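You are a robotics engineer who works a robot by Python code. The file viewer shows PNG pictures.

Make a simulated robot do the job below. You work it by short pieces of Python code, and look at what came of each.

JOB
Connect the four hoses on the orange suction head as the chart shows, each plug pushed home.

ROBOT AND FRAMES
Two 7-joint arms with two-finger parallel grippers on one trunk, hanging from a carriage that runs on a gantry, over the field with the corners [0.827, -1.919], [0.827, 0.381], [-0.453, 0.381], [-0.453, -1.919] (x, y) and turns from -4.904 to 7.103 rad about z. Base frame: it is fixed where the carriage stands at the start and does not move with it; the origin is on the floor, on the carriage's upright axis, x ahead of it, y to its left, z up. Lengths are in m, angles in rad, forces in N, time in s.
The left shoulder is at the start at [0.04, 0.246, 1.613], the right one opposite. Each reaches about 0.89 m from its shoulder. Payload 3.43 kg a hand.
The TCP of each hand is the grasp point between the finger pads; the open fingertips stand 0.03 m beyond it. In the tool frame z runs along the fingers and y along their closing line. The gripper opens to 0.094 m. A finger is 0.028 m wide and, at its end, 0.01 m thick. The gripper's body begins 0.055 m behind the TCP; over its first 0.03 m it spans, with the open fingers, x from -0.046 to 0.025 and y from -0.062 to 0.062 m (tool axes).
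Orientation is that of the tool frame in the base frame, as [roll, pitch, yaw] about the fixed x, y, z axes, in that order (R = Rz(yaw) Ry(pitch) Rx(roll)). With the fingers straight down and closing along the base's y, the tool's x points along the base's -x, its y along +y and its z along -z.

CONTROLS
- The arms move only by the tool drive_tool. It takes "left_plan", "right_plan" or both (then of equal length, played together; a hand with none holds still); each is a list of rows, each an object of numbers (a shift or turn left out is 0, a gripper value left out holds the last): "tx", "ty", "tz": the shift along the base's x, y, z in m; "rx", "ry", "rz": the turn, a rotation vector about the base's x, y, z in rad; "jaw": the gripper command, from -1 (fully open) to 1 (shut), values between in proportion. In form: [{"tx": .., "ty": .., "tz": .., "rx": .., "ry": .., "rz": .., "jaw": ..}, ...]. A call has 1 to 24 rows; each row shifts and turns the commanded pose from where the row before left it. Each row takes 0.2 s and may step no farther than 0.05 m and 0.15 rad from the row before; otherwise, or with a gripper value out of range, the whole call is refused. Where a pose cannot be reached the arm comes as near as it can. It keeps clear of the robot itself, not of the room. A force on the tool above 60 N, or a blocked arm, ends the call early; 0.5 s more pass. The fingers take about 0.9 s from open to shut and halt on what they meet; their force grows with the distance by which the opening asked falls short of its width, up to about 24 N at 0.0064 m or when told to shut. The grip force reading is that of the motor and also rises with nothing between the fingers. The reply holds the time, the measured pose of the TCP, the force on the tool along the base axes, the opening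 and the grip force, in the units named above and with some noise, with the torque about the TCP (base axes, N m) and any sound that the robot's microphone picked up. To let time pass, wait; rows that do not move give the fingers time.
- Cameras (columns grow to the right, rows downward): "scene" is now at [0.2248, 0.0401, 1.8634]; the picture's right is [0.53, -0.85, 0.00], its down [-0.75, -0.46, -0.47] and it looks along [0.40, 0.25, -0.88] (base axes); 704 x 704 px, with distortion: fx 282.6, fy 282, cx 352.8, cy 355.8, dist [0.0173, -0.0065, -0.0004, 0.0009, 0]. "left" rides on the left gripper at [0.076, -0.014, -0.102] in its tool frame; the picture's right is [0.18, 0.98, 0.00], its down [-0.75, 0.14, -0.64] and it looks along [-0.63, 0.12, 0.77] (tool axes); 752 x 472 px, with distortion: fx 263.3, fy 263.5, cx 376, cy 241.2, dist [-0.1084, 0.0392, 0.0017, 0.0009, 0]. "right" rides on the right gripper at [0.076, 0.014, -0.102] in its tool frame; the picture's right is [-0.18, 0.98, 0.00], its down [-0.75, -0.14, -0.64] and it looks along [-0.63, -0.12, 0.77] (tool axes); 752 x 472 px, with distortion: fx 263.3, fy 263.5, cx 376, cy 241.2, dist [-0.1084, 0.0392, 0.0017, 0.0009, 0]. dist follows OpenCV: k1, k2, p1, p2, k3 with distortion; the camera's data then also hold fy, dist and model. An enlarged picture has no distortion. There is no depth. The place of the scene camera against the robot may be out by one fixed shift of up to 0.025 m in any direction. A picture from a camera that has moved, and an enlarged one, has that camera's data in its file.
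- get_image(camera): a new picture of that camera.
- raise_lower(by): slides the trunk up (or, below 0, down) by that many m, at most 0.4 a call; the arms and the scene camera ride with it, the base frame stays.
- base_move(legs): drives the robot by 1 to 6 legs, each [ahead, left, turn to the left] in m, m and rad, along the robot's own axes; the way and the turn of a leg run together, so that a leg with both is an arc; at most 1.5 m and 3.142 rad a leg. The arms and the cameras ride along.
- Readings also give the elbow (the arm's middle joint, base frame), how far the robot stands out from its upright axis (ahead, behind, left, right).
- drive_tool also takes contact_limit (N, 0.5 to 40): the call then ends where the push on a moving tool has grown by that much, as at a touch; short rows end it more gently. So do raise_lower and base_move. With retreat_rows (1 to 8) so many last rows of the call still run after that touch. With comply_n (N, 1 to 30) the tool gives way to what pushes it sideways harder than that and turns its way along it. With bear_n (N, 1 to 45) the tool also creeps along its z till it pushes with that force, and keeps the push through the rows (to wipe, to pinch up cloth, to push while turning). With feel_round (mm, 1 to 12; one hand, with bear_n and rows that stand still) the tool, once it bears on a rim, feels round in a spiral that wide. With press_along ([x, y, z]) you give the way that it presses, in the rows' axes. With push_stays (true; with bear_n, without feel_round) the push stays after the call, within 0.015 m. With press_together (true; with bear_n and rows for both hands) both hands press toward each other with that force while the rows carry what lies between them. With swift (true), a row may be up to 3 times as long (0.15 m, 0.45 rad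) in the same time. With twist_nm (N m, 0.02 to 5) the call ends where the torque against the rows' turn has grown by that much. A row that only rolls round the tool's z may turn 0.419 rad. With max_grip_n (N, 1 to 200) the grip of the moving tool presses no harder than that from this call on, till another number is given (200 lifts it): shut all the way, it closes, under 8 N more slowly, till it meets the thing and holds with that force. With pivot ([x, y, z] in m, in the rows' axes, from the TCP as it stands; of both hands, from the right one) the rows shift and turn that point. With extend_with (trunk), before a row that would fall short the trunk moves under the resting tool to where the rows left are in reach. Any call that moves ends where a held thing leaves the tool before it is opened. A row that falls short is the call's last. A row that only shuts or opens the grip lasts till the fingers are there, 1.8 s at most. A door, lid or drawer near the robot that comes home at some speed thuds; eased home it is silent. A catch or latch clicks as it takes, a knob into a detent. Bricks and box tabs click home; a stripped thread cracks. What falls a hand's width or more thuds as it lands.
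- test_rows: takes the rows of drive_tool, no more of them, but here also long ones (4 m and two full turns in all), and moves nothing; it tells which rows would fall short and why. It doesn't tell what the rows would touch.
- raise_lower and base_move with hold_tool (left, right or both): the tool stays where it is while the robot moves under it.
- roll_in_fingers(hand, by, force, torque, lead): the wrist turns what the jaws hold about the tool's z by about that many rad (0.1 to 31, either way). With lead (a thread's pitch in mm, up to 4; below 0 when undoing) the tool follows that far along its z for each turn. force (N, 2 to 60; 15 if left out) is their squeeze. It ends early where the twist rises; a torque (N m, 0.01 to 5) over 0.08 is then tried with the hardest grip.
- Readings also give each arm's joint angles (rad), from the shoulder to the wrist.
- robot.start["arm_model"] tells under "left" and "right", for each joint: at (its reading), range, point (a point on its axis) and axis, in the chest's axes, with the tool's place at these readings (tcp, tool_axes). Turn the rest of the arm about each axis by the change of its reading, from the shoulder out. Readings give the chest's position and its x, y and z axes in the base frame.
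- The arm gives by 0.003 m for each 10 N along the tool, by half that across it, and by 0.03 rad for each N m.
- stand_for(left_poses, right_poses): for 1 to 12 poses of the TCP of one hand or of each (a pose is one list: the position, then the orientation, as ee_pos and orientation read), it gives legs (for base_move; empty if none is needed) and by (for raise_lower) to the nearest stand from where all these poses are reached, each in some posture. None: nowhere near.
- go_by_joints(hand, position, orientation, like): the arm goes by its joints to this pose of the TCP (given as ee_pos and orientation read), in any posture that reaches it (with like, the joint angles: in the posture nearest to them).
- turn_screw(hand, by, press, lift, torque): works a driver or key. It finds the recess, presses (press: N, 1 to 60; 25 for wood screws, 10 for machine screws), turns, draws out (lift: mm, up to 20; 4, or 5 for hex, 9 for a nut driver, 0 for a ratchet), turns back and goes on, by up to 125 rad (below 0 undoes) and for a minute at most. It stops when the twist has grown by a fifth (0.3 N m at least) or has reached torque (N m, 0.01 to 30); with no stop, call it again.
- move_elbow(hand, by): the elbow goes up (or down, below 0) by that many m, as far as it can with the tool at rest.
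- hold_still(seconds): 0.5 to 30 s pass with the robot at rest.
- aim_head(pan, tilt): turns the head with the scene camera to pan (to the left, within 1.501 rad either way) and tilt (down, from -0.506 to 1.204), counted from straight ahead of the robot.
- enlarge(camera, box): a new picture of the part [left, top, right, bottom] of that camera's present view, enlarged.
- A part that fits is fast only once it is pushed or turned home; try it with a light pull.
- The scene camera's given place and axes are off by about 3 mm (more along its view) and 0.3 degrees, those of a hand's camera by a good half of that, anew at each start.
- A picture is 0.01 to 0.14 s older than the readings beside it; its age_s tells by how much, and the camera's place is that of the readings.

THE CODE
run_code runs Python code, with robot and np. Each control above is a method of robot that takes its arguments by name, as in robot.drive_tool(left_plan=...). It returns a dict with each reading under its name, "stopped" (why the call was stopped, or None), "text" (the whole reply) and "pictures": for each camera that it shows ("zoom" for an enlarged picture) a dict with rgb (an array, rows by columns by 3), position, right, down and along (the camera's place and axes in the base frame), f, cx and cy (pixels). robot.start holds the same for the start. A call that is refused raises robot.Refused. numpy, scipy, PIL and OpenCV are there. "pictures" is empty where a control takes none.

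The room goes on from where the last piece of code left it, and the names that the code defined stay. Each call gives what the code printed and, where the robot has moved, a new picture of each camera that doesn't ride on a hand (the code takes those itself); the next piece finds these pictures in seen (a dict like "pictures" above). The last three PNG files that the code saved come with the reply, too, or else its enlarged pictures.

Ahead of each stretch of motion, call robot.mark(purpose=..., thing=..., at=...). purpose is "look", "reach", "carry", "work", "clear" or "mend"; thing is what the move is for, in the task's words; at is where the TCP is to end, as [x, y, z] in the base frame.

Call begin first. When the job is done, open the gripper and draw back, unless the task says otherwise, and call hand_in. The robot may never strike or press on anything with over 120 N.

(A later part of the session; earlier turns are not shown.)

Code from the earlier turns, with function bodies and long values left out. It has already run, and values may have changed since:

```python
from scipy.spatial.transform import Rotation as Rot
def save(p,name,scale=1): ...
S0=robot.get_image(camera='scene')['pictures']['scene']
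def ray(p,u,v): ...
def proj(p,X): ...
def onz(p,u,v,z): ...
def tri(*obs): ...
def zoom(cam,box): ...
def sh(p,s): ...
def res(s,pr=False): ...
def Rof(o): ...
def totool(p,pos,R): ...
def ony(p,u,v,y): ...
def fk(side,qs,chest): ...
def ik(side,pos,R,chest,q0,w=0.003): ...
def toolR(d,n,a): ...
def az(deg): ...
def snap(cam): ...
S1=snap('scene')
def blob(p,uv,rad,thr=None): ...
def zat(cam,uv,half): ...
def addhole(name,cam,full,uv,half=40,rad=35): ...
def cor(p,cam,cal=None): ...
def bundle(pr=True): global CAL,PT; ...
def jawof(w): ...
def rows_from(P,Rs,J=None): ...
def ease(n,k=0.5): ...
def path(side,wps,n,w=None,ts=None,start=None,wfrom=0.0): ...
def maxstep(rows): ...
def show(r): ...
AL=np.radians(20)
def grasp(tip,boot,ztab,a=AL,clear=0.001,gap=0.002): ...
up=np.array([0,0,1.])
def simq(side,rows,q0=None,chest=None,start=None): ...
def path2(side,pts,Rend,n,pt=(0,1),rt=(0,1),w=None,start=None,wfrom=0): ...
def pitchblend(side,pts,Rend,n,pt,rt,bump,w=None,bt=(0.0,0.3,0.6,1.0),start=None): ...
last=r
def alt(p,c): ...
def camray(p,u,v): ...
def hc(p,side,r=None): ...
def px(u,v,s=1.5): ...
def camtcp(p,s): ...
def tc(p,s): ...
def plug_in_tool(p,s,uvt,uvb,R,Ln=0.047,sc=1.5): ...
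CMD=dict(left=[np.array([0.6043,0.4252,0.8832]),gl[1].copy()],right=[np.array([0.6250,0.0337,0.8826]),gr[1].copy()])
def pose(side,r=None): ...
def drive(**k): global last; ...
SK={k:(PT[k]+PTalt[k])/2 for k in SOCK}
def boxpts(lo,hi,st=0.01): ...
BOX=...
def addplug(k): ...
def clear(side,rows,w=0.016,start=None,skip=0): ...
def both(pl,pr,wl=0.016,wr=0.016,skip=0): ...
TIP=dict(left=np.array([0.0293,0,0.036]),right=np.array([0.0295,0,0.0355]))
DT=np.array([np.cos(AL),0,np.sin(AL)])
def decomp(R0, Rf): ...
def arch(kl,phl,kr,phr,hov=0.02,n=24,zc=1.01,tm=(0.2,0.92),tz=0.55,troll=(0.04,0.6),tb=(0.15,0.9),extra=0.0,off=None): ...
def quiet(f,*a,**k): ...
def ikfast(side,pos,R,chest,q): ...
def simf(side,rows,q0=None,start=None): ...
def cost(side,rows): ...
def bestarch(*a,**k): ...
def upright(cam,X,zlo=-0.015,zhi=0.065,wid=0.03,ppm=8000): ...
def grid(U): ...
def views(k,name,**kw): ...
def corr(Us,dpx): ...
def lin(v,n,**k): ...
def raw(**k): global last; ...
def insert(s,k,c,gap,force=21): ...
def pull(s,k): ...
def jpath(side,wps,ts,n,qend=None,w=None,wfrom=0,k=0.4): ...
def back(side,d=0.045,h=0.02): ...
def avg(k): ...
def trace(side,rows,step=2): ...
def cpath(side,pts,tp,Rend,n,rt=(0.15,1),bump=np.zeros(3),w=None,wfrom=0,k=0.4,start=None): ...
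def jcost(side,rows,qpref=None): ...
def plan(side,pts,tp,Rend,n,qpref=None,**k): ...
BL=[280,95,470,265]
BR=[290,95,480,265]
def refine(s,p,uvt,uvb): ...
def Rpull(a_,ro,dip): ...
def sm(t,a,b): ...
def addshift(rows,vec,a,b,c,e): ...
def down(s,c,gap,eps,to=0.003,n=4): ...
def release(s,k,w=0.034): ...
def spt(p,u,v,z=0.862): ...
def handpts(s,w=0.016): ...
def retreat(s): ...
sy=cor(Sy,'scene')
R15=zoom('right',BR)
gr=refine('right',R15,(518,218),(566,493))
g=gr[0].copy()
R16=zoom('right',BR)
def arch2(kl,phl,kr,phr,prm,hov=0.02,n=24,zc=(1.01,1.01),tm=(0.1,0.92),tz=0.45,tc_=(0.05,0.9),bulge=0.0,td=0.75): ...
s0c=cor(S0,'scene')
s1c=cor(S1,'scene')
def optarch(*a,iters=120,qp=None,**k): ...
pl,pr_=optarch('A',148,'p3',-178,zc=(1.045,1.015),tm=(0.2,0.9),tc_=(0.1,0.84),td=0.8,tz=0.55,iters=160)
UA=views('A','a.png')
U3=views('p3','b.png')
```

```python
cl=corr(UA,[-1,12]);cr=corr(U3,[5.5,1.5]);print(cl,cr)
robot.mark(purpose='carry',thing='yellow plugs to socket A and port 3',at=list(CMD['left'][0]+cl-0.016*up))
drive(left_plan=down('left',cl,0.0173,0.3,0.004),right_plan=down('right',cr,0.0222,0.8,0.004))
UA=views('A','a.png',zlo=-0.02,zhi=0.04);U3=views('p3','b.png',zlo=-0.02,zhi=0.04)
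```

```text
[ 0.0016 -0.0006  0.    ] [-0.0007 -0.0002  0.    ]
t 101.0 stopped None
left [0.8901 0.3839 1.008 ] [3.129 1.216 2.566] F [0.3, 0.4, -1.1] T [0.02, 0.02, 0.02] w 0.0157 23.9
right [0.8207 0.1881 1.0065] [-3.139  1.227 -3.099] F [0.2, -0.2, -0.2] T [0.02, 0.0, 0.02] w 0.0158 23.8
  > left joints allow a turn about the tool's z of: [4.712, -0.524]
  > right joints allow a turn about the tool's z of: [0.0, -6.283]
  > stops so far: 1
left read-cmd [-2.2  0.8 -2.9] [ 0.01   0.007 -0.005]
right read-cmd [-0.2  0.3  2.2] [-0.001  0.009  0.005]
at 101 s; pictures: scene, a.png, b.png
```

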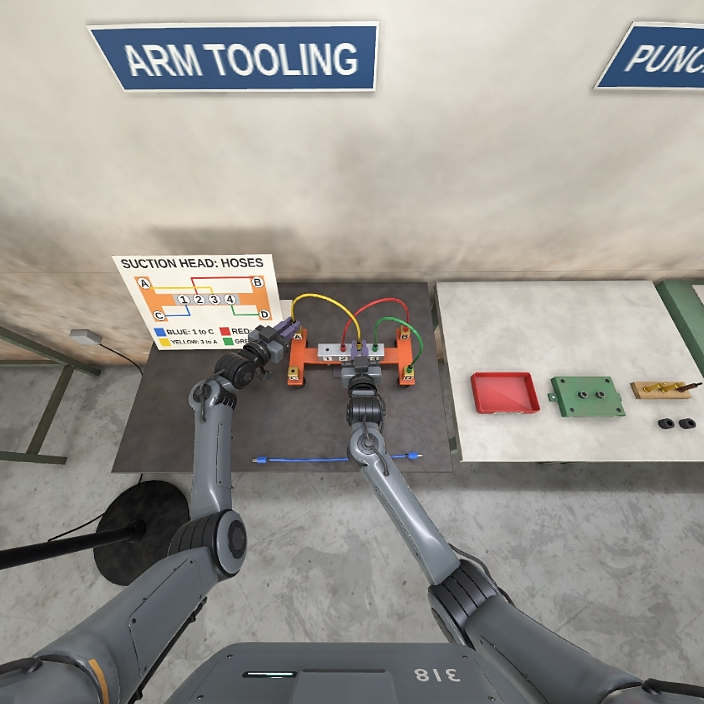

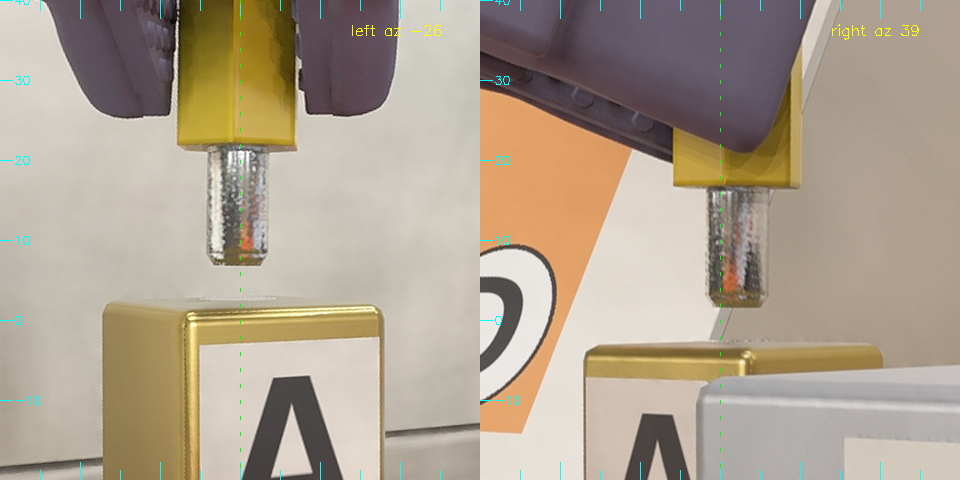

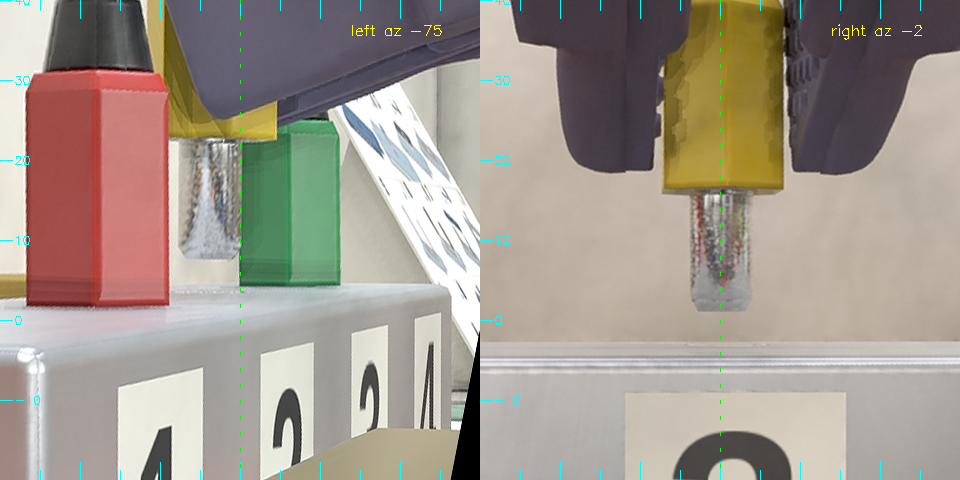

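```python
cl=corr(UA,[3,-3]);cr=corr(U3,[2,5]);print(cl,cr)
CMD['left'][0]+=np.array([-0.0018,0.0011,-0.0025]);CMD['right'][0]+=np.array([0,0,0.002])
def insert(s,k,c,gap,force=21):
    key=s+'_plan'
    robot.mark(purpose='work',thing='plug into '+(k.replace('p','port ') if k[0]=='p' else 'socket '+k),at=list(CMD[s][0]+c-(gap+0.015)*up))
    p0,R0=pose(s)
    n=int(np.ceil((gap+0.015)/0.003))
    raw(**{key:[dict(tx=c[0],ty=c[1],tz=-0.001)]+[dict(tz=-(gap+0.014)/n)]*n},contact_limit=8)
    sunk=p0[2]-last[s+'_ee_pos'][2]-gap;print('IN BY',round(sunk,4))
    if sunk<0.006:
        CMD[s]=list(pose(s,last));return False
    raw(**{key:[dict()]*6},bear_n=force,press_along=[0,0,-1])
    print('IN BY',round(p0[2]-last[s+'_ee_pos'][2]-gap,4))
    CMD[s]=[p0+c-(gap+0.0155)*up,R0]
    return True
ok=insert('left','A',cl,0.0042)
if ok: pull('left','A')
UA=views('A','a.png',zlo=-0.02,zhi=0.04)
```

```text
[-0.0007 -0.0001  0.    ] [-0.0001 -0.0006  0.    ]
t 103.3 stopped stopped in row 8 (left hand): the force on the tool changed by as much as was asked; the commanded pose now lies on the row's line, as far along as the tool got
left [0.8901 0.3847 0.9946] [3.11  1.225 2.551] F [0.3, -0.1, 0.1] T [0.0, -0.01, -0.01] w 0.0157 24.2
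right [0.8207 0.1881 1.0065] [-3.137  1.228 -3.098] F [0.1, 0.4, -0.2] T [0.02, 0.02, -0.01] w 0.0158 23.9
  > left joints allow a turn about the tool's z of: [4.712, -0.698]
  > stops so far: 1
  > stopped in row 8 (left hand): the force on the tool changed by as much as was asked; the commanded pose now lies on the row's line, as far along as the tool got
IN BY 0.0096
t 104.7 stopped None
left [0.8906 0.3856 0.9886] [3.107 1.248 2.543] F [-7.9, 0.6, 21.7] T [-0.33, -0.24, -0.11] w 0.0157 23.8
right [0.8201 0.1881 1.0065] [-3.14   1.232 -3.1  ] F [0.9, 0.2, -0.6] T [-0.01, 0.0, -0.01] w 0.0158 23.6
  > left joints allow a turn about the tool's z of: [4.712, -0.873]
  > heard: snap
  > stops so far: 1
IN BY 0.0156
t 105.8 stopped None
left [0.8904 0.3837 0.9889] [3.122 1.221 2.569] F [2.9, 0.8, -6.4] T [0.13, -0.08, 0.04] w 0.0157 24.0
right [0.8204 0.1872 1.0078] [-3.138  1.23  -3.1  ] F [0.1, -1.1, 0.4] T [0.0, -0.01, -0.03] w 0.0158 23.8
  > left joints allow a turn about the tool's z of: [4.712, -0.698]
  > stops so far: 1
PULL [2.9, 0.8, -6.4] rose 0.0003
at 106 s; pictures: scene, a.png
```

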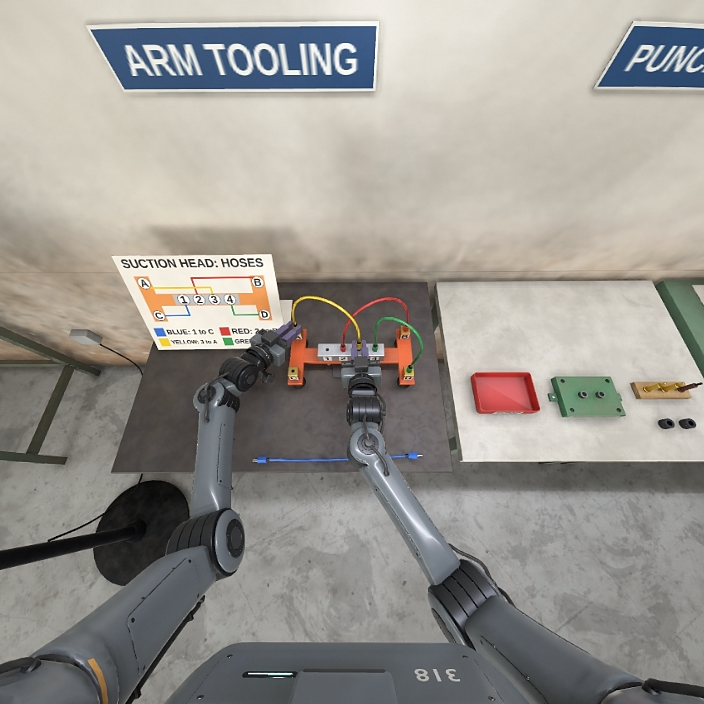

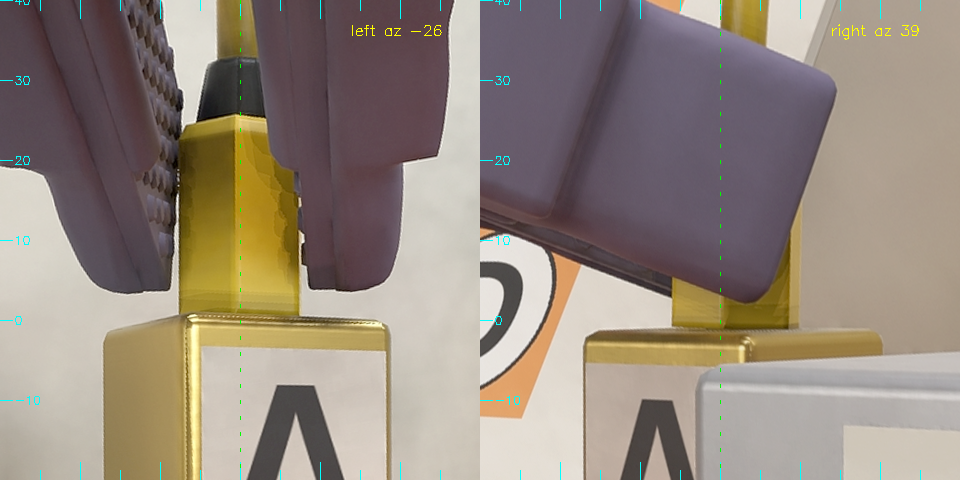

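```python
release('left','A')
ok=insert('right','p3',cr,0.0038)
if ok: pull('right','p3')
U3=views('p3','a.png',zlo=-0.02,zhi=0.04)
Sb=zoom('scene',[240,400,440,500]);save(Sb,'b.png',1.5)
```

```text
t 106.8 stopped None
left [0.8904 0.3839 0.99  ] [3.122 1.221 2.56 ] F [-0.4, -0.6, -0.4] T [0.01, 0.01, -0.02] w 0.0335 0.0
right [0.8202 0.1871 1.0074] [-3.138  1.229 -3.098] F [0.1, 1.0, -0.8] T [-0.02, 0.0, 0.0] w 0.0158 24.1
  > left joints allow a turn about the tool's z of: [4.712, -0.698]
  > stops so far: 1
t 109.3 stopped stopped in row 8 (right hand): the force on the tool changed by as much as was asked; the commanded pose now lies on the row's line, as far along as the tool got
left [0.8905 0.3839 0.9898] [3.121 1.22  2.561] F [0.2, -0.7, -0.2] T [0.0, 0.01, 0.0] w 0.0335 0.0
right [0.8206 0.1878 0.9907] [-3.139  1.237 -3.099] F [-0.6, 0.0, -1.2] T [0.03, -0.03, 0.01] w 0.0158 24.2
  > right joints allow a turn about the tool's z of: [0.0, -6.109]
  > stops so far: 1
  > stopped in row 8 (right hand): the force on the tool changed by as much as was asked; the commanded pose now lies on the row's line, as far along as the tool got
IN BY 0.0118
t 110.6 stopped None
left [0.8918 0.3819 0.9892] [3.123 1.219 2.561] F [-0.9, 0.2, -0.3] T [-0.04, 0.04, 0.01] w 0.0335 0.0
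right [0.8208 0.1882 0.9872] [ 3.134  1.247 -3.113] F [-6.7, -3.3, 19.6] T [-0.02, -0.27, -0.08] w 0.0158 24.3
  > right joints allow a turn about the tool's z of: [0.0, -5.76]
  > heard: snap
  > stops so far: 1
IN BY 0.0153
t 111.7 stopped None
left [0.8905 0.3847 0.9892] [3.123 1.221 2.56 ] F [-0.5, 0.1, 0.8] T [-0.01, 0.02, 0.0] w 0.0335 0.0
right [0.8206 0.1879 0.9871] [ 3.136  1.233 -3.111] F [1.1, -0.1, -3.4] T [-0.01, -0.03, 0.01] w 0.0158 24.7
  > right joints allow a turn about the tool's z of: [0.0, -5.934]
  > stops so far: 1
PULL [1.1, -0.1, -3.4] rose -0.0001
at 112 s; pictures: scene, a.png, b.png
```

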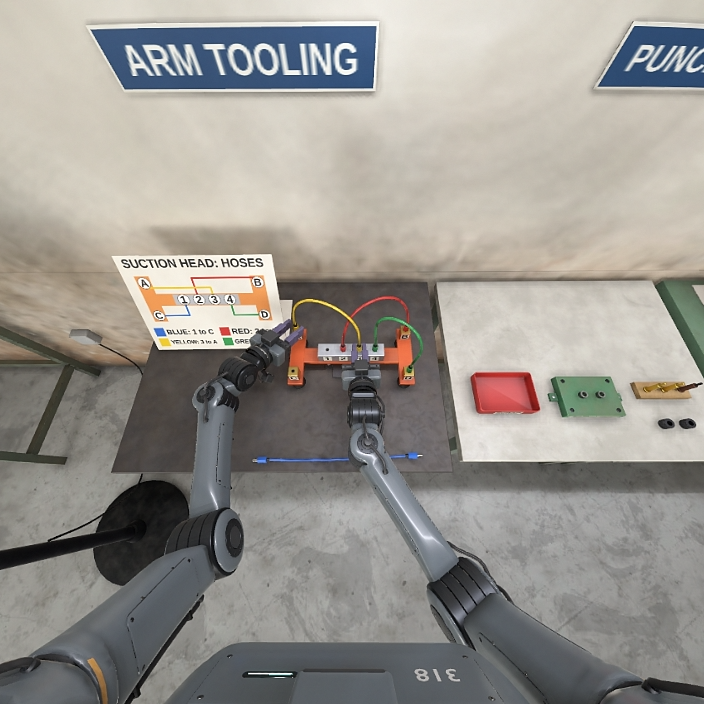

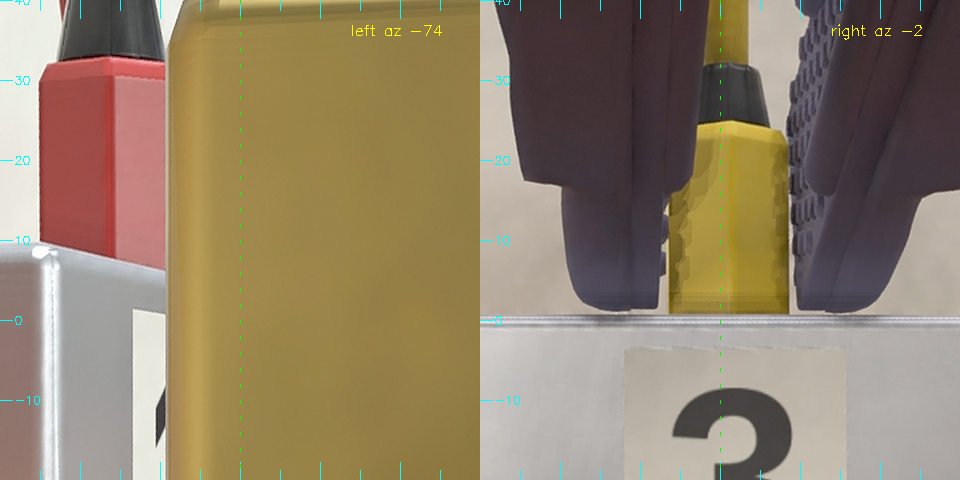

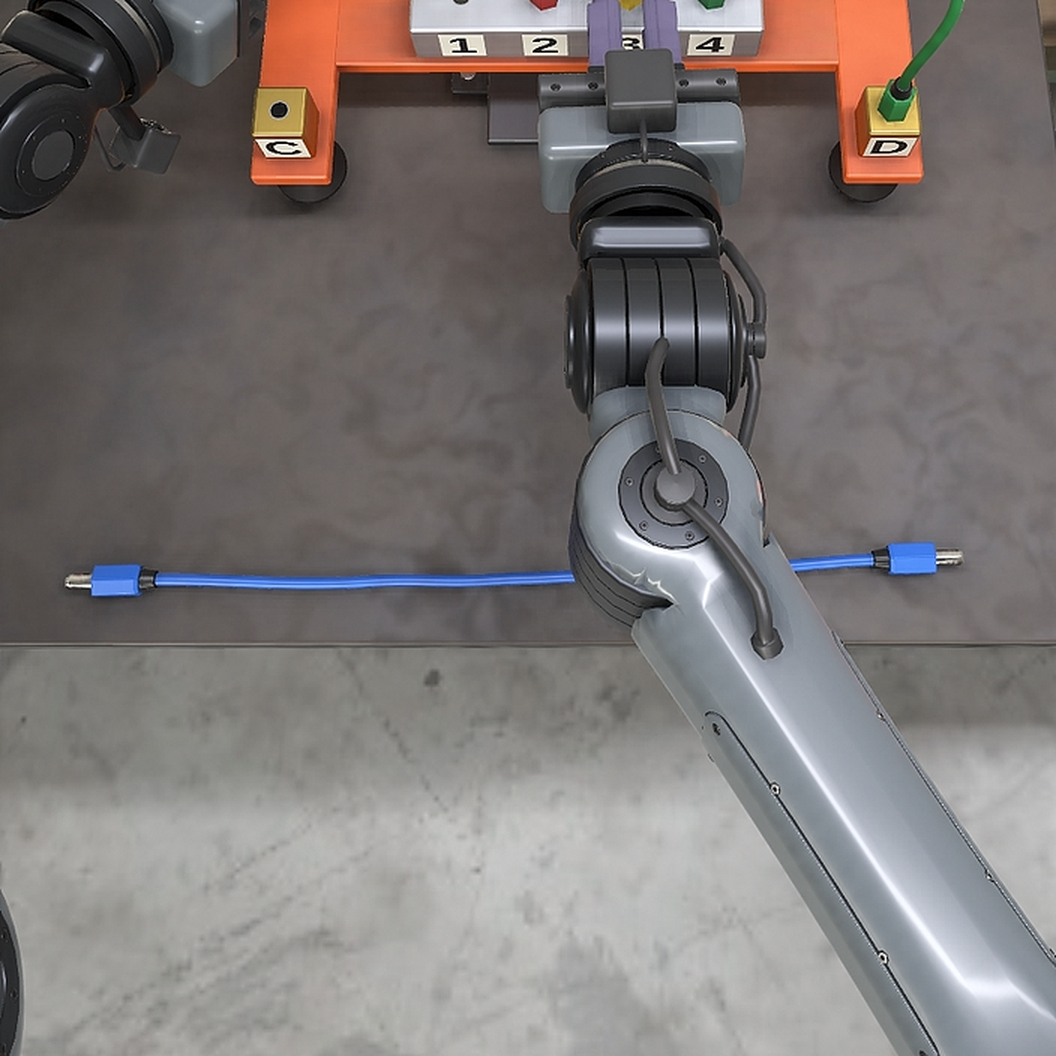

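```python
sb=cor(Sb,'scene');BLp=spt(sb,66,582),spt(sb,156,579);BRp=spt(sb,962,556),spt(sb,873,560);print(BLp,BRp)
gl=grasp(*BLp,0.8495);gr=grasp(*BRp,0.8495)
addplug('p3')
pl=plan('left',retreat('left')+[np.array([0.68,0.47,0.99]),gl[0]+0.04*up],[0.06,0.12,0.18,0.6,1],gl[1],22,qpref=[-0.15,0.33,-0.45,1.85,-0.46,-1.72,-0.6],rt=(0.14,0.98))
pr_=plan('right',retreat('right')+[np.array([0.66,0.13,0.99]),gr[0]+0.04*up],[0.07,0.14,0.21,0.6,1],gr[1],22,qpref=[-0.05,0.33,-0.55,1.8,-0.46,-1.72,-0.6],rt=(0.14,0.98))
both(pl,pr_,0.034,0.027)
```

```text
(array([0.5585, 0.4843, 0.862 ]), array([0.5598, 0.4375, 0.862 ])) (array([0.5693, 0.0156, 0.862 ]), array([0.5675, 0.0625, 0.862 ]))
left cost 0.31 bump [ 0.1706 -0.1535  0.0345]
[[ 0.14 -0.06  0.34  1.32 -0.82 -0.33 -0.18]
 [ 0.01 -0.    0.32  1.61 -0.89 -0.53 -0.15]
 [-0.18  0.11  0.22  1.9  -0.84 -0.87 -0.28]
 [-0.3   0.26  0.02  2.05 -0.68 -1.26 -0.4 ]
 [-0.28  0.3  -0.16  2.01 -0.71 -1.59 -0.44]
 [-0.25  0.29 -0.3   1.91 -0.74 -1.76 -0.45]]
right cost 0.33 bump [ 0.1026 -0.0265  0.0589]
[[-0.07 -0.14 -0.55  1.46  0.54 -0.17 -0.09]
 [-0.18 -0.02 -0.6   1.74  0.5  -0.44 -0.24]
 [-0.22  0.17 -0.58  1.95  0.25 -0.88 -0.36]
 [-0.21  0.26 -0.53  2.03 -0.05 -1.29 -0.47]
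 [-0.12  0.32 -0.62  1.96 -0.17 -1.63 -0.59]
 [-0.07  0.35 -0.71  1.85 -0.24 -1.8  -0.64]]
left [((0.0048, 1), ('finger', 'plugA')), ((0.0077, 1), ('finger', 'A')), ((0.019, 1), ('finger', 'chart')), ((0.0204, 1), ('cam', 'armL')), ((0.0224, 1), ('cam', 'C')), ((0.0233, 1), ('body', 'C')), ((0.0255, 1), ('finger', 'chart2'))]
right [((0.0031, 1), ('finger', 'manif')), ((0.0035, 1), ('finger', 'plugp3')), ((0.0084, 1), ('finger', 'plugp4')), ((0.0129, 1), ('finger', 'plugp2'))]
hand-hand [0.13  0.136 0.143 0.151 0.157 0.164 0.174 0.186 0.201 0.216 0.23  0.243
 0.247 0.245 0.241 0.227 0.209 0.192 0.174 0.158 0.143 0.139]
(np.float64(0.023648578020532107), np.float64(0.13602617498524391))
every row is in reach
at 112 s; pictures: scene
```

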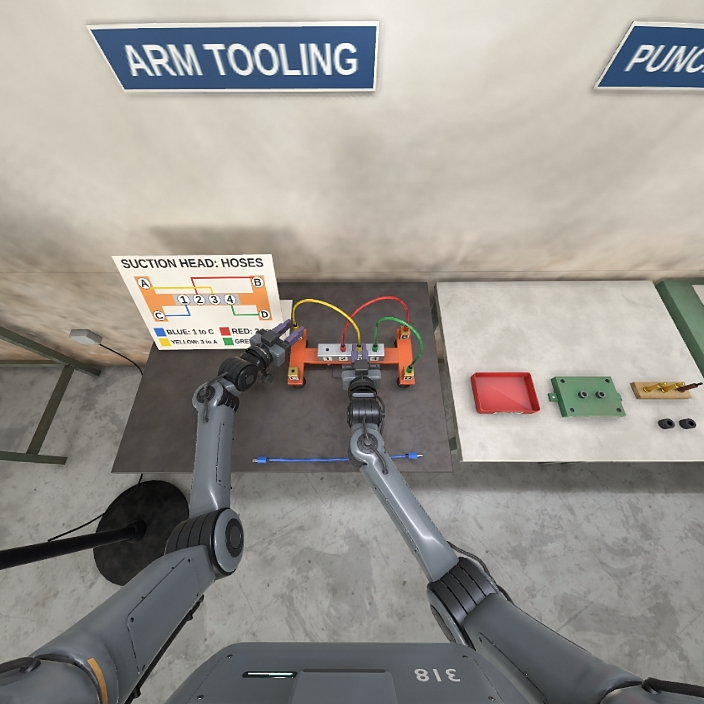

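```python
release('right','p3',w=0.027)
pr_=[{**r,'jaw':jawof(0.034)} if i>=7 else r for i,r in enumerate(pr_)]
robot.mark(purpose='reach',thing='blue hose plugs',at=list(gl[0]))
drive(left_plan=pl,right_plan=pr_)
L17=zoom('left',BL);R17=zoom('right',BR);save(L17,'a.png',1.5);save(R17,'b.png',1.5)
```

```text
t 112.7 stopped None
left [0.8905 0.3844 0.989 ] [3.125 1.22  2.561] F [0.1, -0.2, -0.3] T [-0.01, -0.02, -0.01] w 0.0335 0.0
right [0.8199 0.1883 0.9856] [ 3.138  1.227 -3.1  ] F [0.4, -0.1, 0.2] T [-0.02, 0.03, -0.01] w 0.0267 0.0
  > right joints allow a turn about the tool's z of: [0.0, -5.934]
  > stops so far: 1
t 117.6 stopped None
left [0.5613 0.4446 0.9244] [-3.136 -0.357  1.588] F [0.0, -0.1, -0.2] T [0.02, 0.0, 0.05] w 0.0335 0.1
right [0.5674 0.0561 0.9231] [ 3.136 -0.352 -1.531] F [-0.3, -0.2, 0.6] T [0.0, -0.01, -0.01] w 0.0335 0.1
  > left joints allow a turn about the tool's z of: [2.793, -4.538]
  > right joints allow a turn about the tool's z of: [4.538, -2.967]
  > stops so far: 1
left read-cmd [ 1.7 -0.4  0.9] [ 0.008  0.005 -0.008]
right read-cmd [-0.4  1.2 -0.4] [-0.003  0.005 -0.   ]
at 118 s; pictures: scene, a.png, b.png
```

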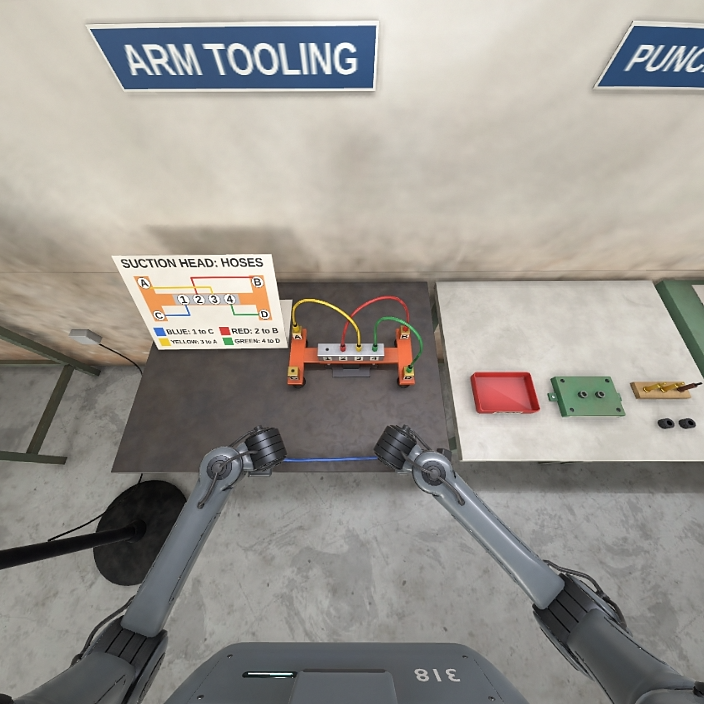

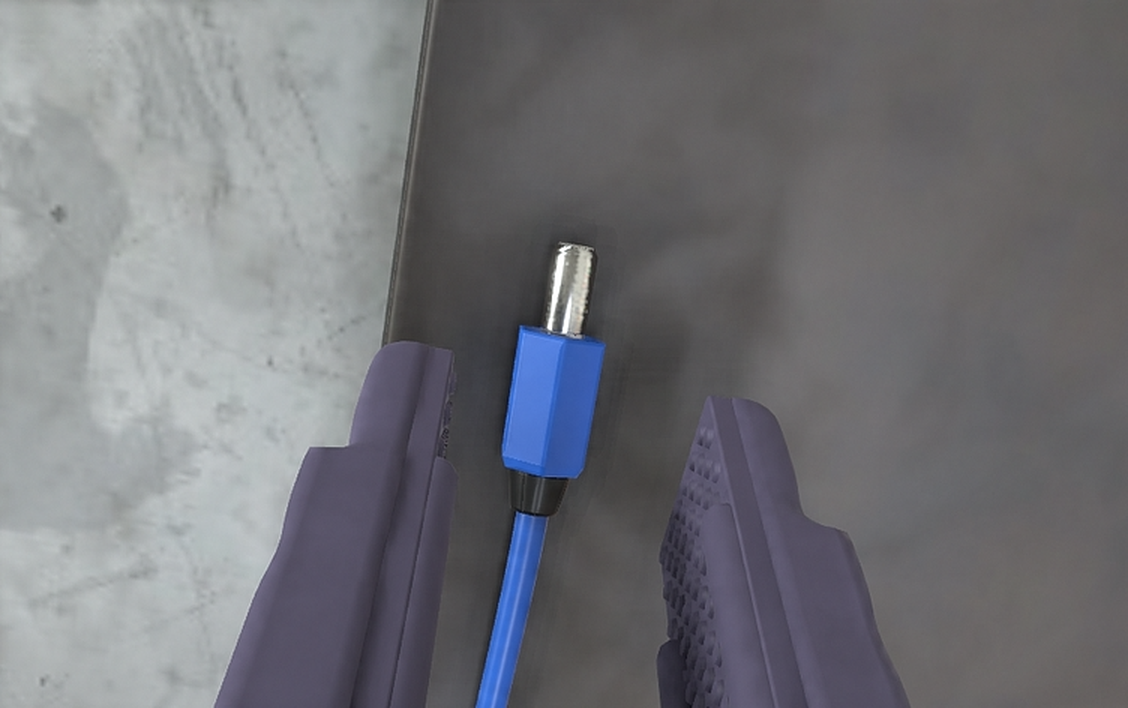

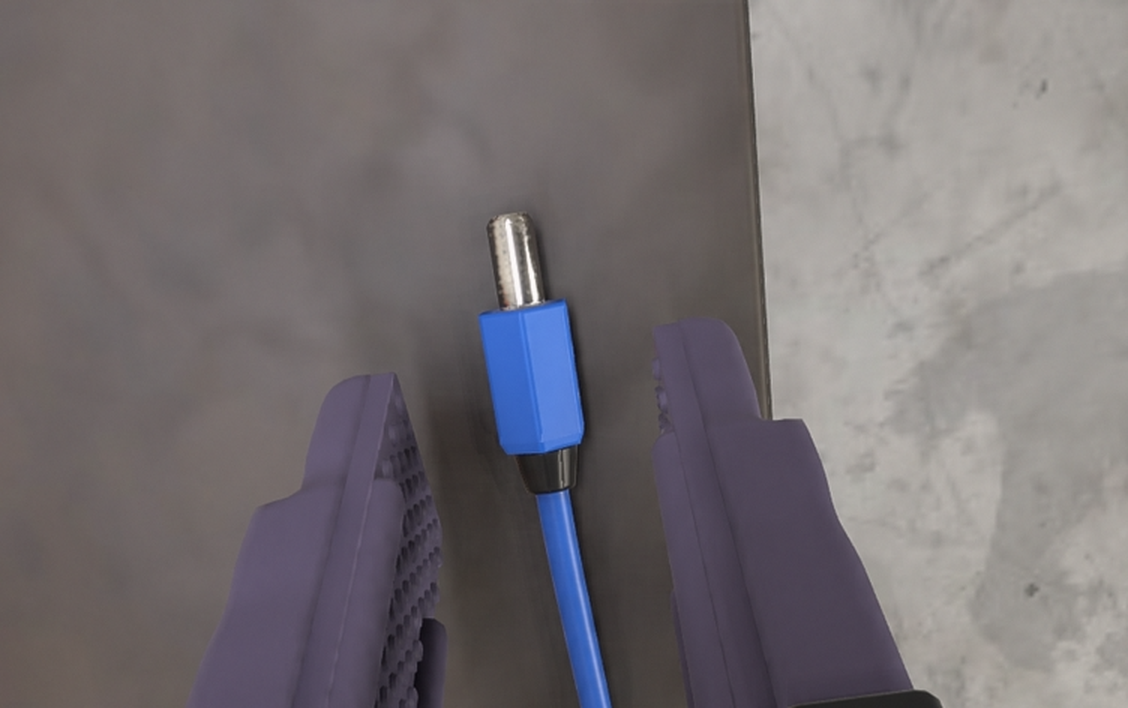

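```python
gl=refine('left',L17,(577,247),(532,511));gr=refine('right',R17,(509,217),(553,488))
g1=gl[0].copy();g1[2]=np.clip(g1[2],0.8825,0.8838);g2=gr[0].copy();g2[2]=np.clip(g2[2],0.8832,0.8845)
robot.mark(purpose='reach',thing='blue hose plugs',at=list(g1))
drive(left_plan=path2('left',[g1],gl[1],5)+[dict(jaw=1)],right_plan=path2('right',[g2],gr[1],5)+[dict(jaw=1)])
L18=zoom('left',BL);R18=zoom('right',BR);save(L18,'a.png',1.5);save(R18,'b.png',1.5)
TIP=dict(left=np.array([0.030,0,0.0365]),right=np.array([0.0298,0,0.036]))
pl,pr_=optarch('C',166,'p1',-160,zc=(1.01,1.01),tm=(0.2,0.92),tc_=(0.1,0.88),td=0.78,tz=0.55,iters=160,bulge=0.02)
both(pl,pr_,skip=1)
```

```text
left tip [0.5584 0.4835 0.8561] boot [0.5596 0.4365 0.8561] grasp [0.5594 0.4435 0.8804] turn [-0.     -0.     -0.0028]
right tip [0.5714 0.0138 0.8585] boot [0.5699 0.0607 0.8585] grasp [0.5702 0.0538 0.8827] turn [-0.     -0.     -0.0075]
t 119.6 stopped None
left [0.5599 0.4429 0.882 ] [-3.136 -0.357  1.588] F [0.2, -0.7, 0.6] T [-0.01, -0.02, -0.04] w 0.0159 23.9
right [0.5723 0.0537 0.8832] [ 3.14  -0.354 -1.542] F [1.8, -0.3, 6.1] T [-0.02, -0.15, 0.02] w 0.0157 24.0
  > left joints allow a turn about the tool's z of: [3.142, -4.887]
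  > right joints allow a turn about the tool's z of: [4.712, -3.142]
  > stops so far: 1
left read-cmd [ 0.5 -0.6 -0.5] [ 0.008  0.005 -0.005]
right read-cmd [ 2.1 -0.1  0. ] [-0.005  0.001 -0.002]
{'left': (np.float64(0.3130095859764315), array([ 0.0806,  0.95  ,  0.04  ,  0.95  ,  0.04  ,  0.7607, -0.1299])), 'right': (np.float64(0.5318142030108302), array([ 0.3019,  0.5546,  0.0576,  0.8777,  0.0597,  0.8389, -0.0189]))}
[[-0.17  0.36 -0.42  1.77 -0.76 -1.66 -0.32]
 [-0.34  0.39 -0.27  2.04 -0.77 -1.56 -0.31]
 [-0.56  0.55 -0.14  2.31 -0.61 -1.2  -0.11]
 [-0.62  0.48 -0.    2.4  -0.51 -0.98  0.03]
 [-0.55  0.29 -0.08  2.27 -0.21 -0.76 -0.08]
 [-0.37  0.12 -0.13  2.01 -0.12 -0.49 -0.02]
 [-0.33  0.08 -0.12  1.87 -0.12 -0.3   0.03]]
[[-0.03  0.35 -0.76  1.72 -0.23 -1.7  -0.6 ]
 [-0.13  0.45 -0.71  1.98 -0.21 -1.63 -0.57]
 [-0.02  0.75 -0.9   2.17  0.04 -1.17 -0.31]
 [ 0.01  0.72 -0.68  2.07 -0.24 -0.58 -0.09]
 [ 0.    0.38 -0.68  1.83  0.04 -0.4  -0.07]
 [ 0.04 -0.03 -0.69  1.55  0.36 -0.38 -0.03]
 [ 0.09 -0.07 -0.68  1.43  0.33 -0.32  0.01]]
[0.56 0.44 0.86] [-0.  1.  0.] [0.57 0.06 0.86] [ 0. -1. -0.] 0.377
[0.56 0.43 0.9 ] [-0.   1.  -0.1] [0.57 0.06 0.9 ] [ 0.  -1.  -0.1] 0.373
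[0.55 0.43 0.95] [-0.1  0.9 -0.3] [0.59 0.07 0.95] [ 0.  -1.  -0.3] 0.364
[0.58 0.43 1.  ] [-0.2  0.8 -0.5] [0.65 0.1  1.  ] [ 0.2 -0.8 -0.6] 0.343
[0.62 0.43 1.05] [-0.2  0.7 -0.7] [0.72 0.13 1.05] [ 0.3 -0.6 -0.8] 0.307
[0.66 0.41 1.06] [-0.2  0.5 -0.9] [0.77 0.18 1.06] [ 0.2 -0.4 -0.9] 0.248
[0.72 0.38 1.06] [-0.1  0.2 -1. ] [0.81 0.24 1.06] [ 0.1 -0.1 -1. ] 0.172
[0.78 0.37 1.05] [-0.  0. -1.] [0.84 0.28 1.05] [ 0. -0. -1.] 0.113
[0.78 0.37 1.03] [ 0. -0. -1.] [0.85 0.28 1.03] [ 0. -0. -1.] 0.113
left [((0.0188, 2), ('finger', 'table'))]
right [((0.0022, 19), ('finger', 'plugp2')), ((0.0196, 2), ('finger', 'table')), ((0.0241, 14), ('body', 'plugD')), ((0.0268, 18), ('finger', 'plugp3'))]
hand-hand [0.137 0.142 0.162 0.194 0.226 0.253 0.273 0.276 0.278 0.279 0.277 0.273
 0.263 0.236 0.206 0.174 0.14  0.105 0.072 0.049 0.042 0.042 0.042 0.042]
(np.float64(0.027402968061584026), np.float64(0.1461334403901804))
every row is in reach
at 120 s; pictures: scene, a.png, b.png
```

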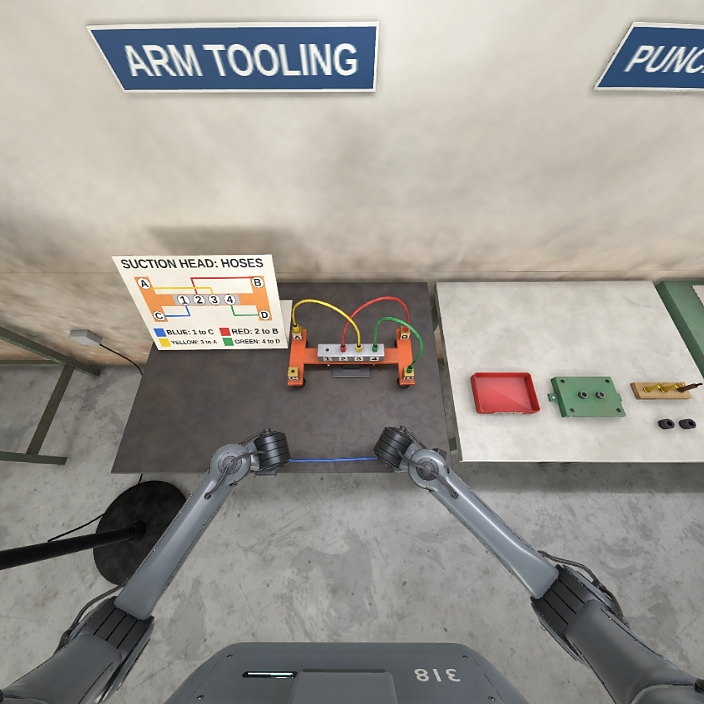

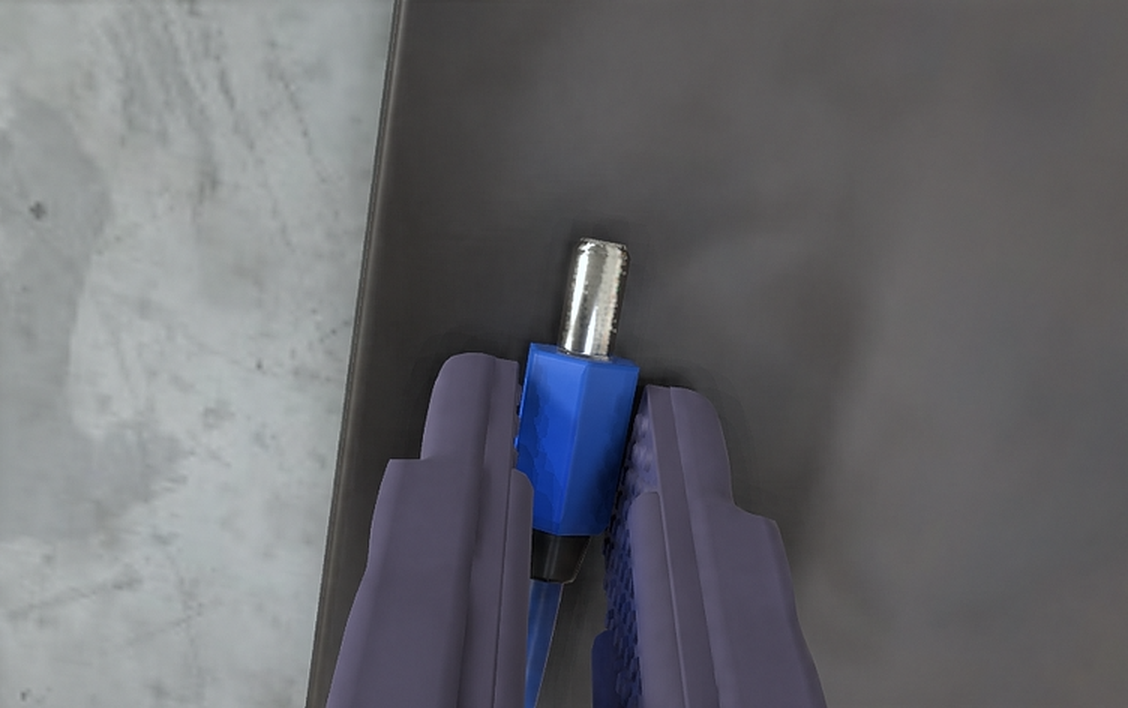

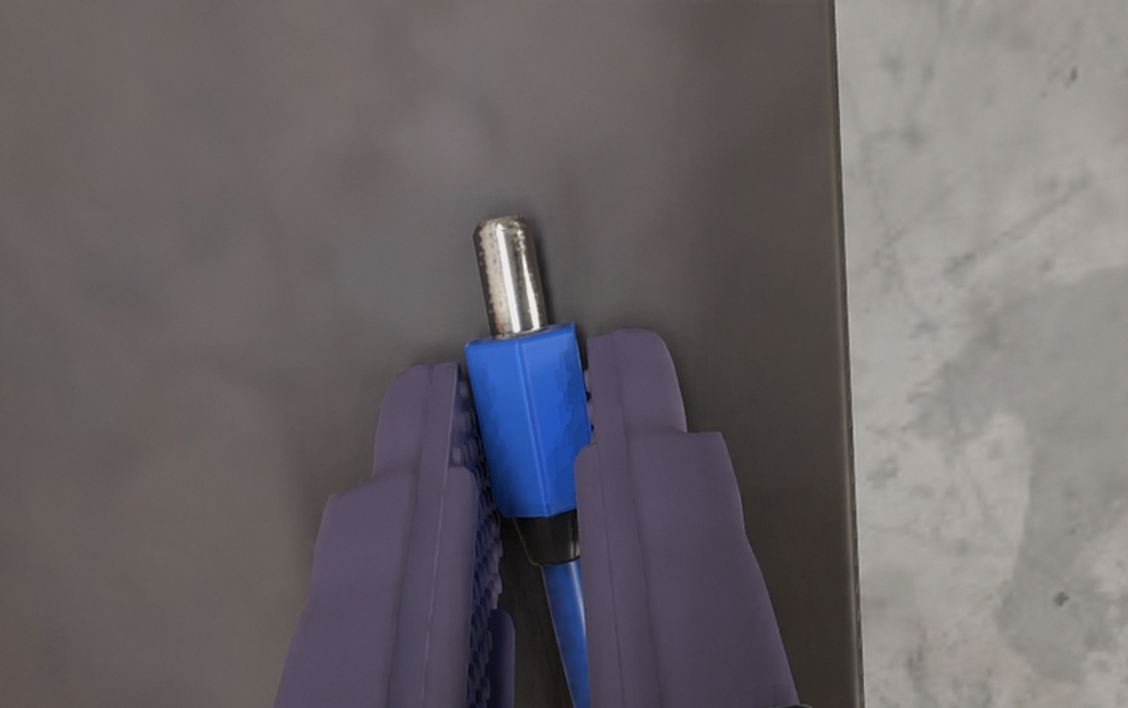

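```python
TIP=dict(left=np.array([0.0291,0,0.0363]),right=np.array([0.0295,0,0.0357]))
BOX['greenarch']=([0.775,0.03,1.06],[0.86,0.13,1.16])
pl2=addshift(pl,[-0.015,0,0],0.25,0.6,0.75,0.96);pr2=addshift(pr_,[-0.055,0.005,0],0.2,0.55,0.72,0.96)
both(pl2,pr2,skip=1);print(jcost('left',pl2),jcost('right',pr2));print(np.round(simf('left',pl2)[0][::4],2),np.round(simf('right',pr2)[0][::4],2))
t=robot.test_rows(left_plan=pl2,right_plan=pr2)['text']
if t.startswith('every') and jcost('left',pl2)<0.8 and jcost('right',pr2)<0.9:
    robot.mark(purpose='carry',thing='blue hose to socket C and port 1',at=list(SK['C']+[-0.024,0.006,0.06]))
    drive(left_plan=pl2,right_plan=pr2)
    UC=views('C','a.png');U1=views('p1','b.png');save(zoom('scene',[270,270,430,430]),'c.png')
```

```text
left [((0.0188, 2), ('finger', 'table'))]
right [((0.0049, 23), ('finger', 'plugp2')), ((0.0196, 2), ('finger', 'table'))]
hand-hand [0.137 0.142 0.162 0.194 0.226 0.252 0.271 0.272 0.272 0.271 0.267 0.261
 0.247 0.219 0.188 0.155 0.12  0.088 0.058 0.04  0.036 0.04  0.042 0.042]
(np.float64(0.028837160657851413), np.float64(0.1461334403901804))
every row is in reach
0.32116544376561057 0.6461154567617982
[[-0.17  0.36 -0.42  1.77 -0.76 -1.66 -0.32]
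 [-0.34  0.39 -0.27  2.04 -0.77 -1.56 -0.31]
 [-0.56  0.58 -0.15  2.31 -0.59 -1.19 -0.1 ]
 [-0.66  0.54 -0.03  2.43 -0.42 -0.97  0.01]
 [-0.6   0.33 -0.11  2.3  -0.15 -0.74 -0.08]
 [-0.39  0.16 -0.17  2.03 -0.08 -0.48  0.01]
 [-0.33  0.11 -0.16  1.87 -0.08 -0.3   0.06]] [[-0.03  0.35 -0.76  1.72 -0.23 -1.7  -0.6 ]
 [-0.13  0.45 -0.71  1.98 -0.21 -1.63 -0.57]
 [ 0.1   0.84 -1.12  2.2   0.17 -1.18 -0.26]
 [ 0.13  0.91 -1.03  2.18  0.07 -0.6  -0.07]
 [ 0.07  0.56 -1.01  1.94  0.34 -0.43  0.01]
 [ 0.12  0.12 -0.95  1.61  0.54 -0.44  0.13]
 [ 0.21  0.06 -0.9   1.42  0.45 -0.38  0.22]]
t 124.9 stopped None
left [0.7592 0.377  1.0236] [3.124 1.21  2.876] F [0.3, 0.0, -0.3] T [0.03, 0.0, 0.04] w 0.0159 23.6
right [0.8226 0.2707 1.0215] [-3.137  1.223 -2.787] F [0.5, -0.2, -0.2] T [-0.01, 0.02, -0.01] w 0.0157 23.9
  > left joints allow a turn about the tool's z of: [3.665, -1.047]
  > right joints allow a turn about the tool's z of: [1.047, -5.061]
  > stops so far: 1
left read-cmd [ 1.6 -0.   0.4] [ 0.009  0.01  -0.005]
right read-cmd [-1.   0.1 -1.3] [-0.001 -0.002  0.001]
at 125 s; pictures: scene, a.png, b.png, c.png
```

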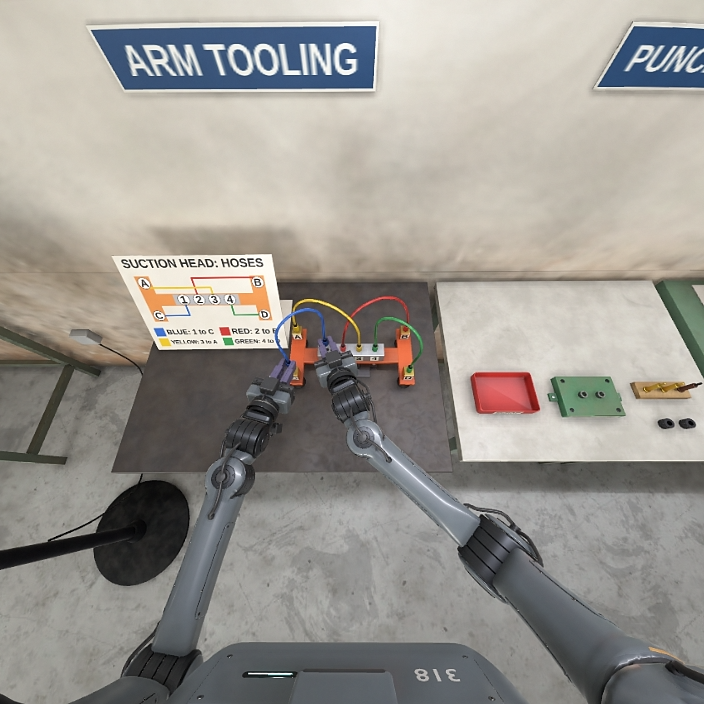

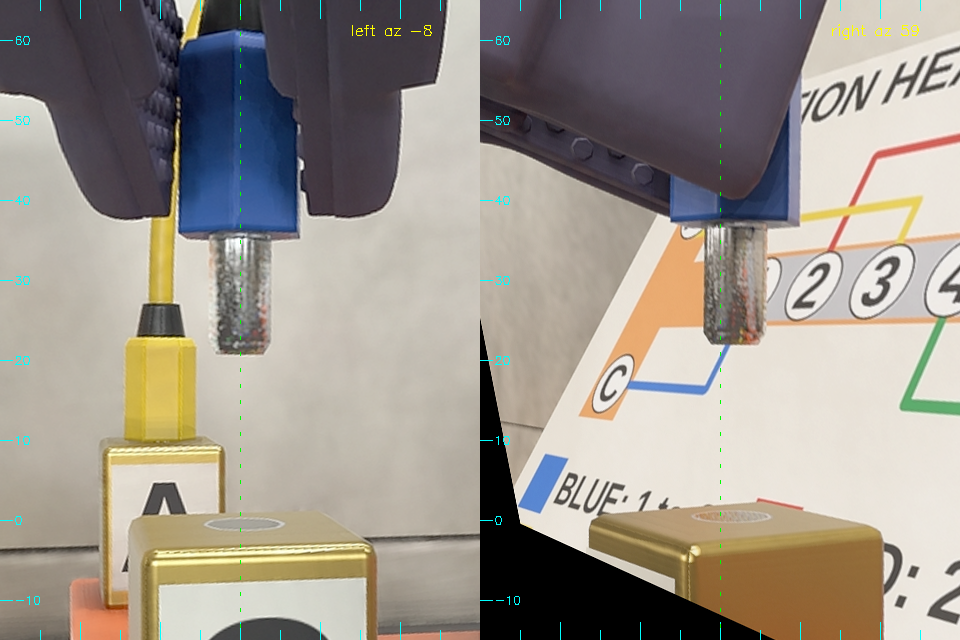

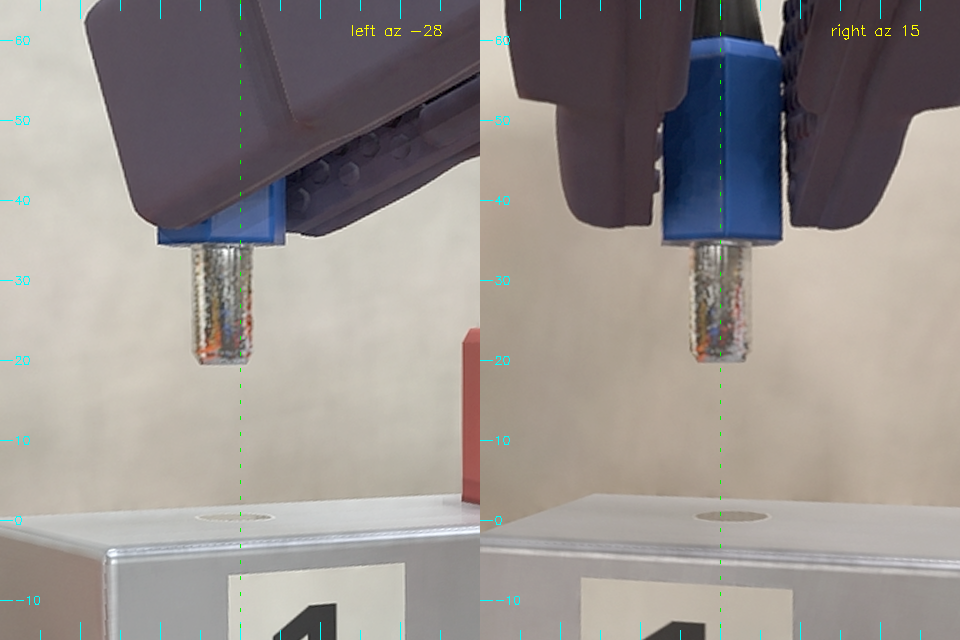

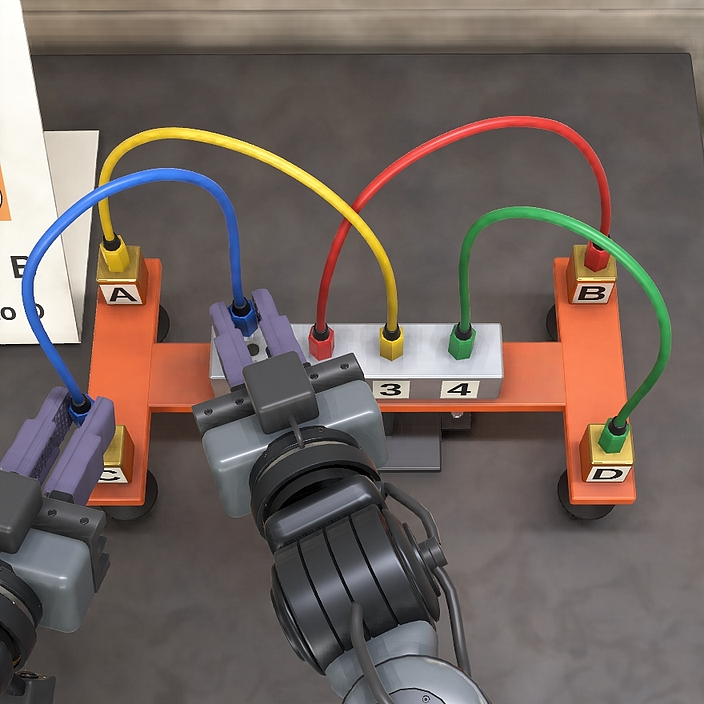

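```python
cl=corr(UC,[3,-3.5]);cr=corr(U1,[13,10]);print(cl,cr)
robot.mark(purpose='carry',thing='blue plugs to socket C and port 1',at=list(CMD['left'][0]+cl-0.017*up))
drive(left_plan=down('left',cl,0.0213,0,0.004),right_plan=down('right',cr,0.0192,0,0.004))
UC=views('C','a.png',zlo=-0.02,zhi=0.04);U1=views('p1','b.png',zlo=-0.02,zhi=0.04)
```

```text
[-0.0007 -0.0003  0.    ] [-0.0007 -0.0015  0.    ]
t 125.9 stopped None
left [0.7587 0.3766 1.0063] [3.124 1.211 2.874] F [0.3, 0.3, -0.2] T [0.03, 0.0, 0.01] w 0.0159 24.1
right [0.8227 0.2692 1.0063] [-3.134  1.222 -2.787] F [-0.5, -0.6, 0.4] T [0.02, -0.01, 0.02] w 0.0157 23.9
  > left joints allow a turn about the tool's z of: [3.665, -1.047]
  > right joints allow a turn about the tool's z of: [1.047, -5.061]
  > stops so far: 1
left read-cmd [ 1.8 -0.2  0.4] [ 0.009  0.009 -0.007]
right read-cmd [-0.3  0.  -1.3] [-0.002 -0.001 -0.002]
at 126 s; pictures: scene, a.png, b.png
```

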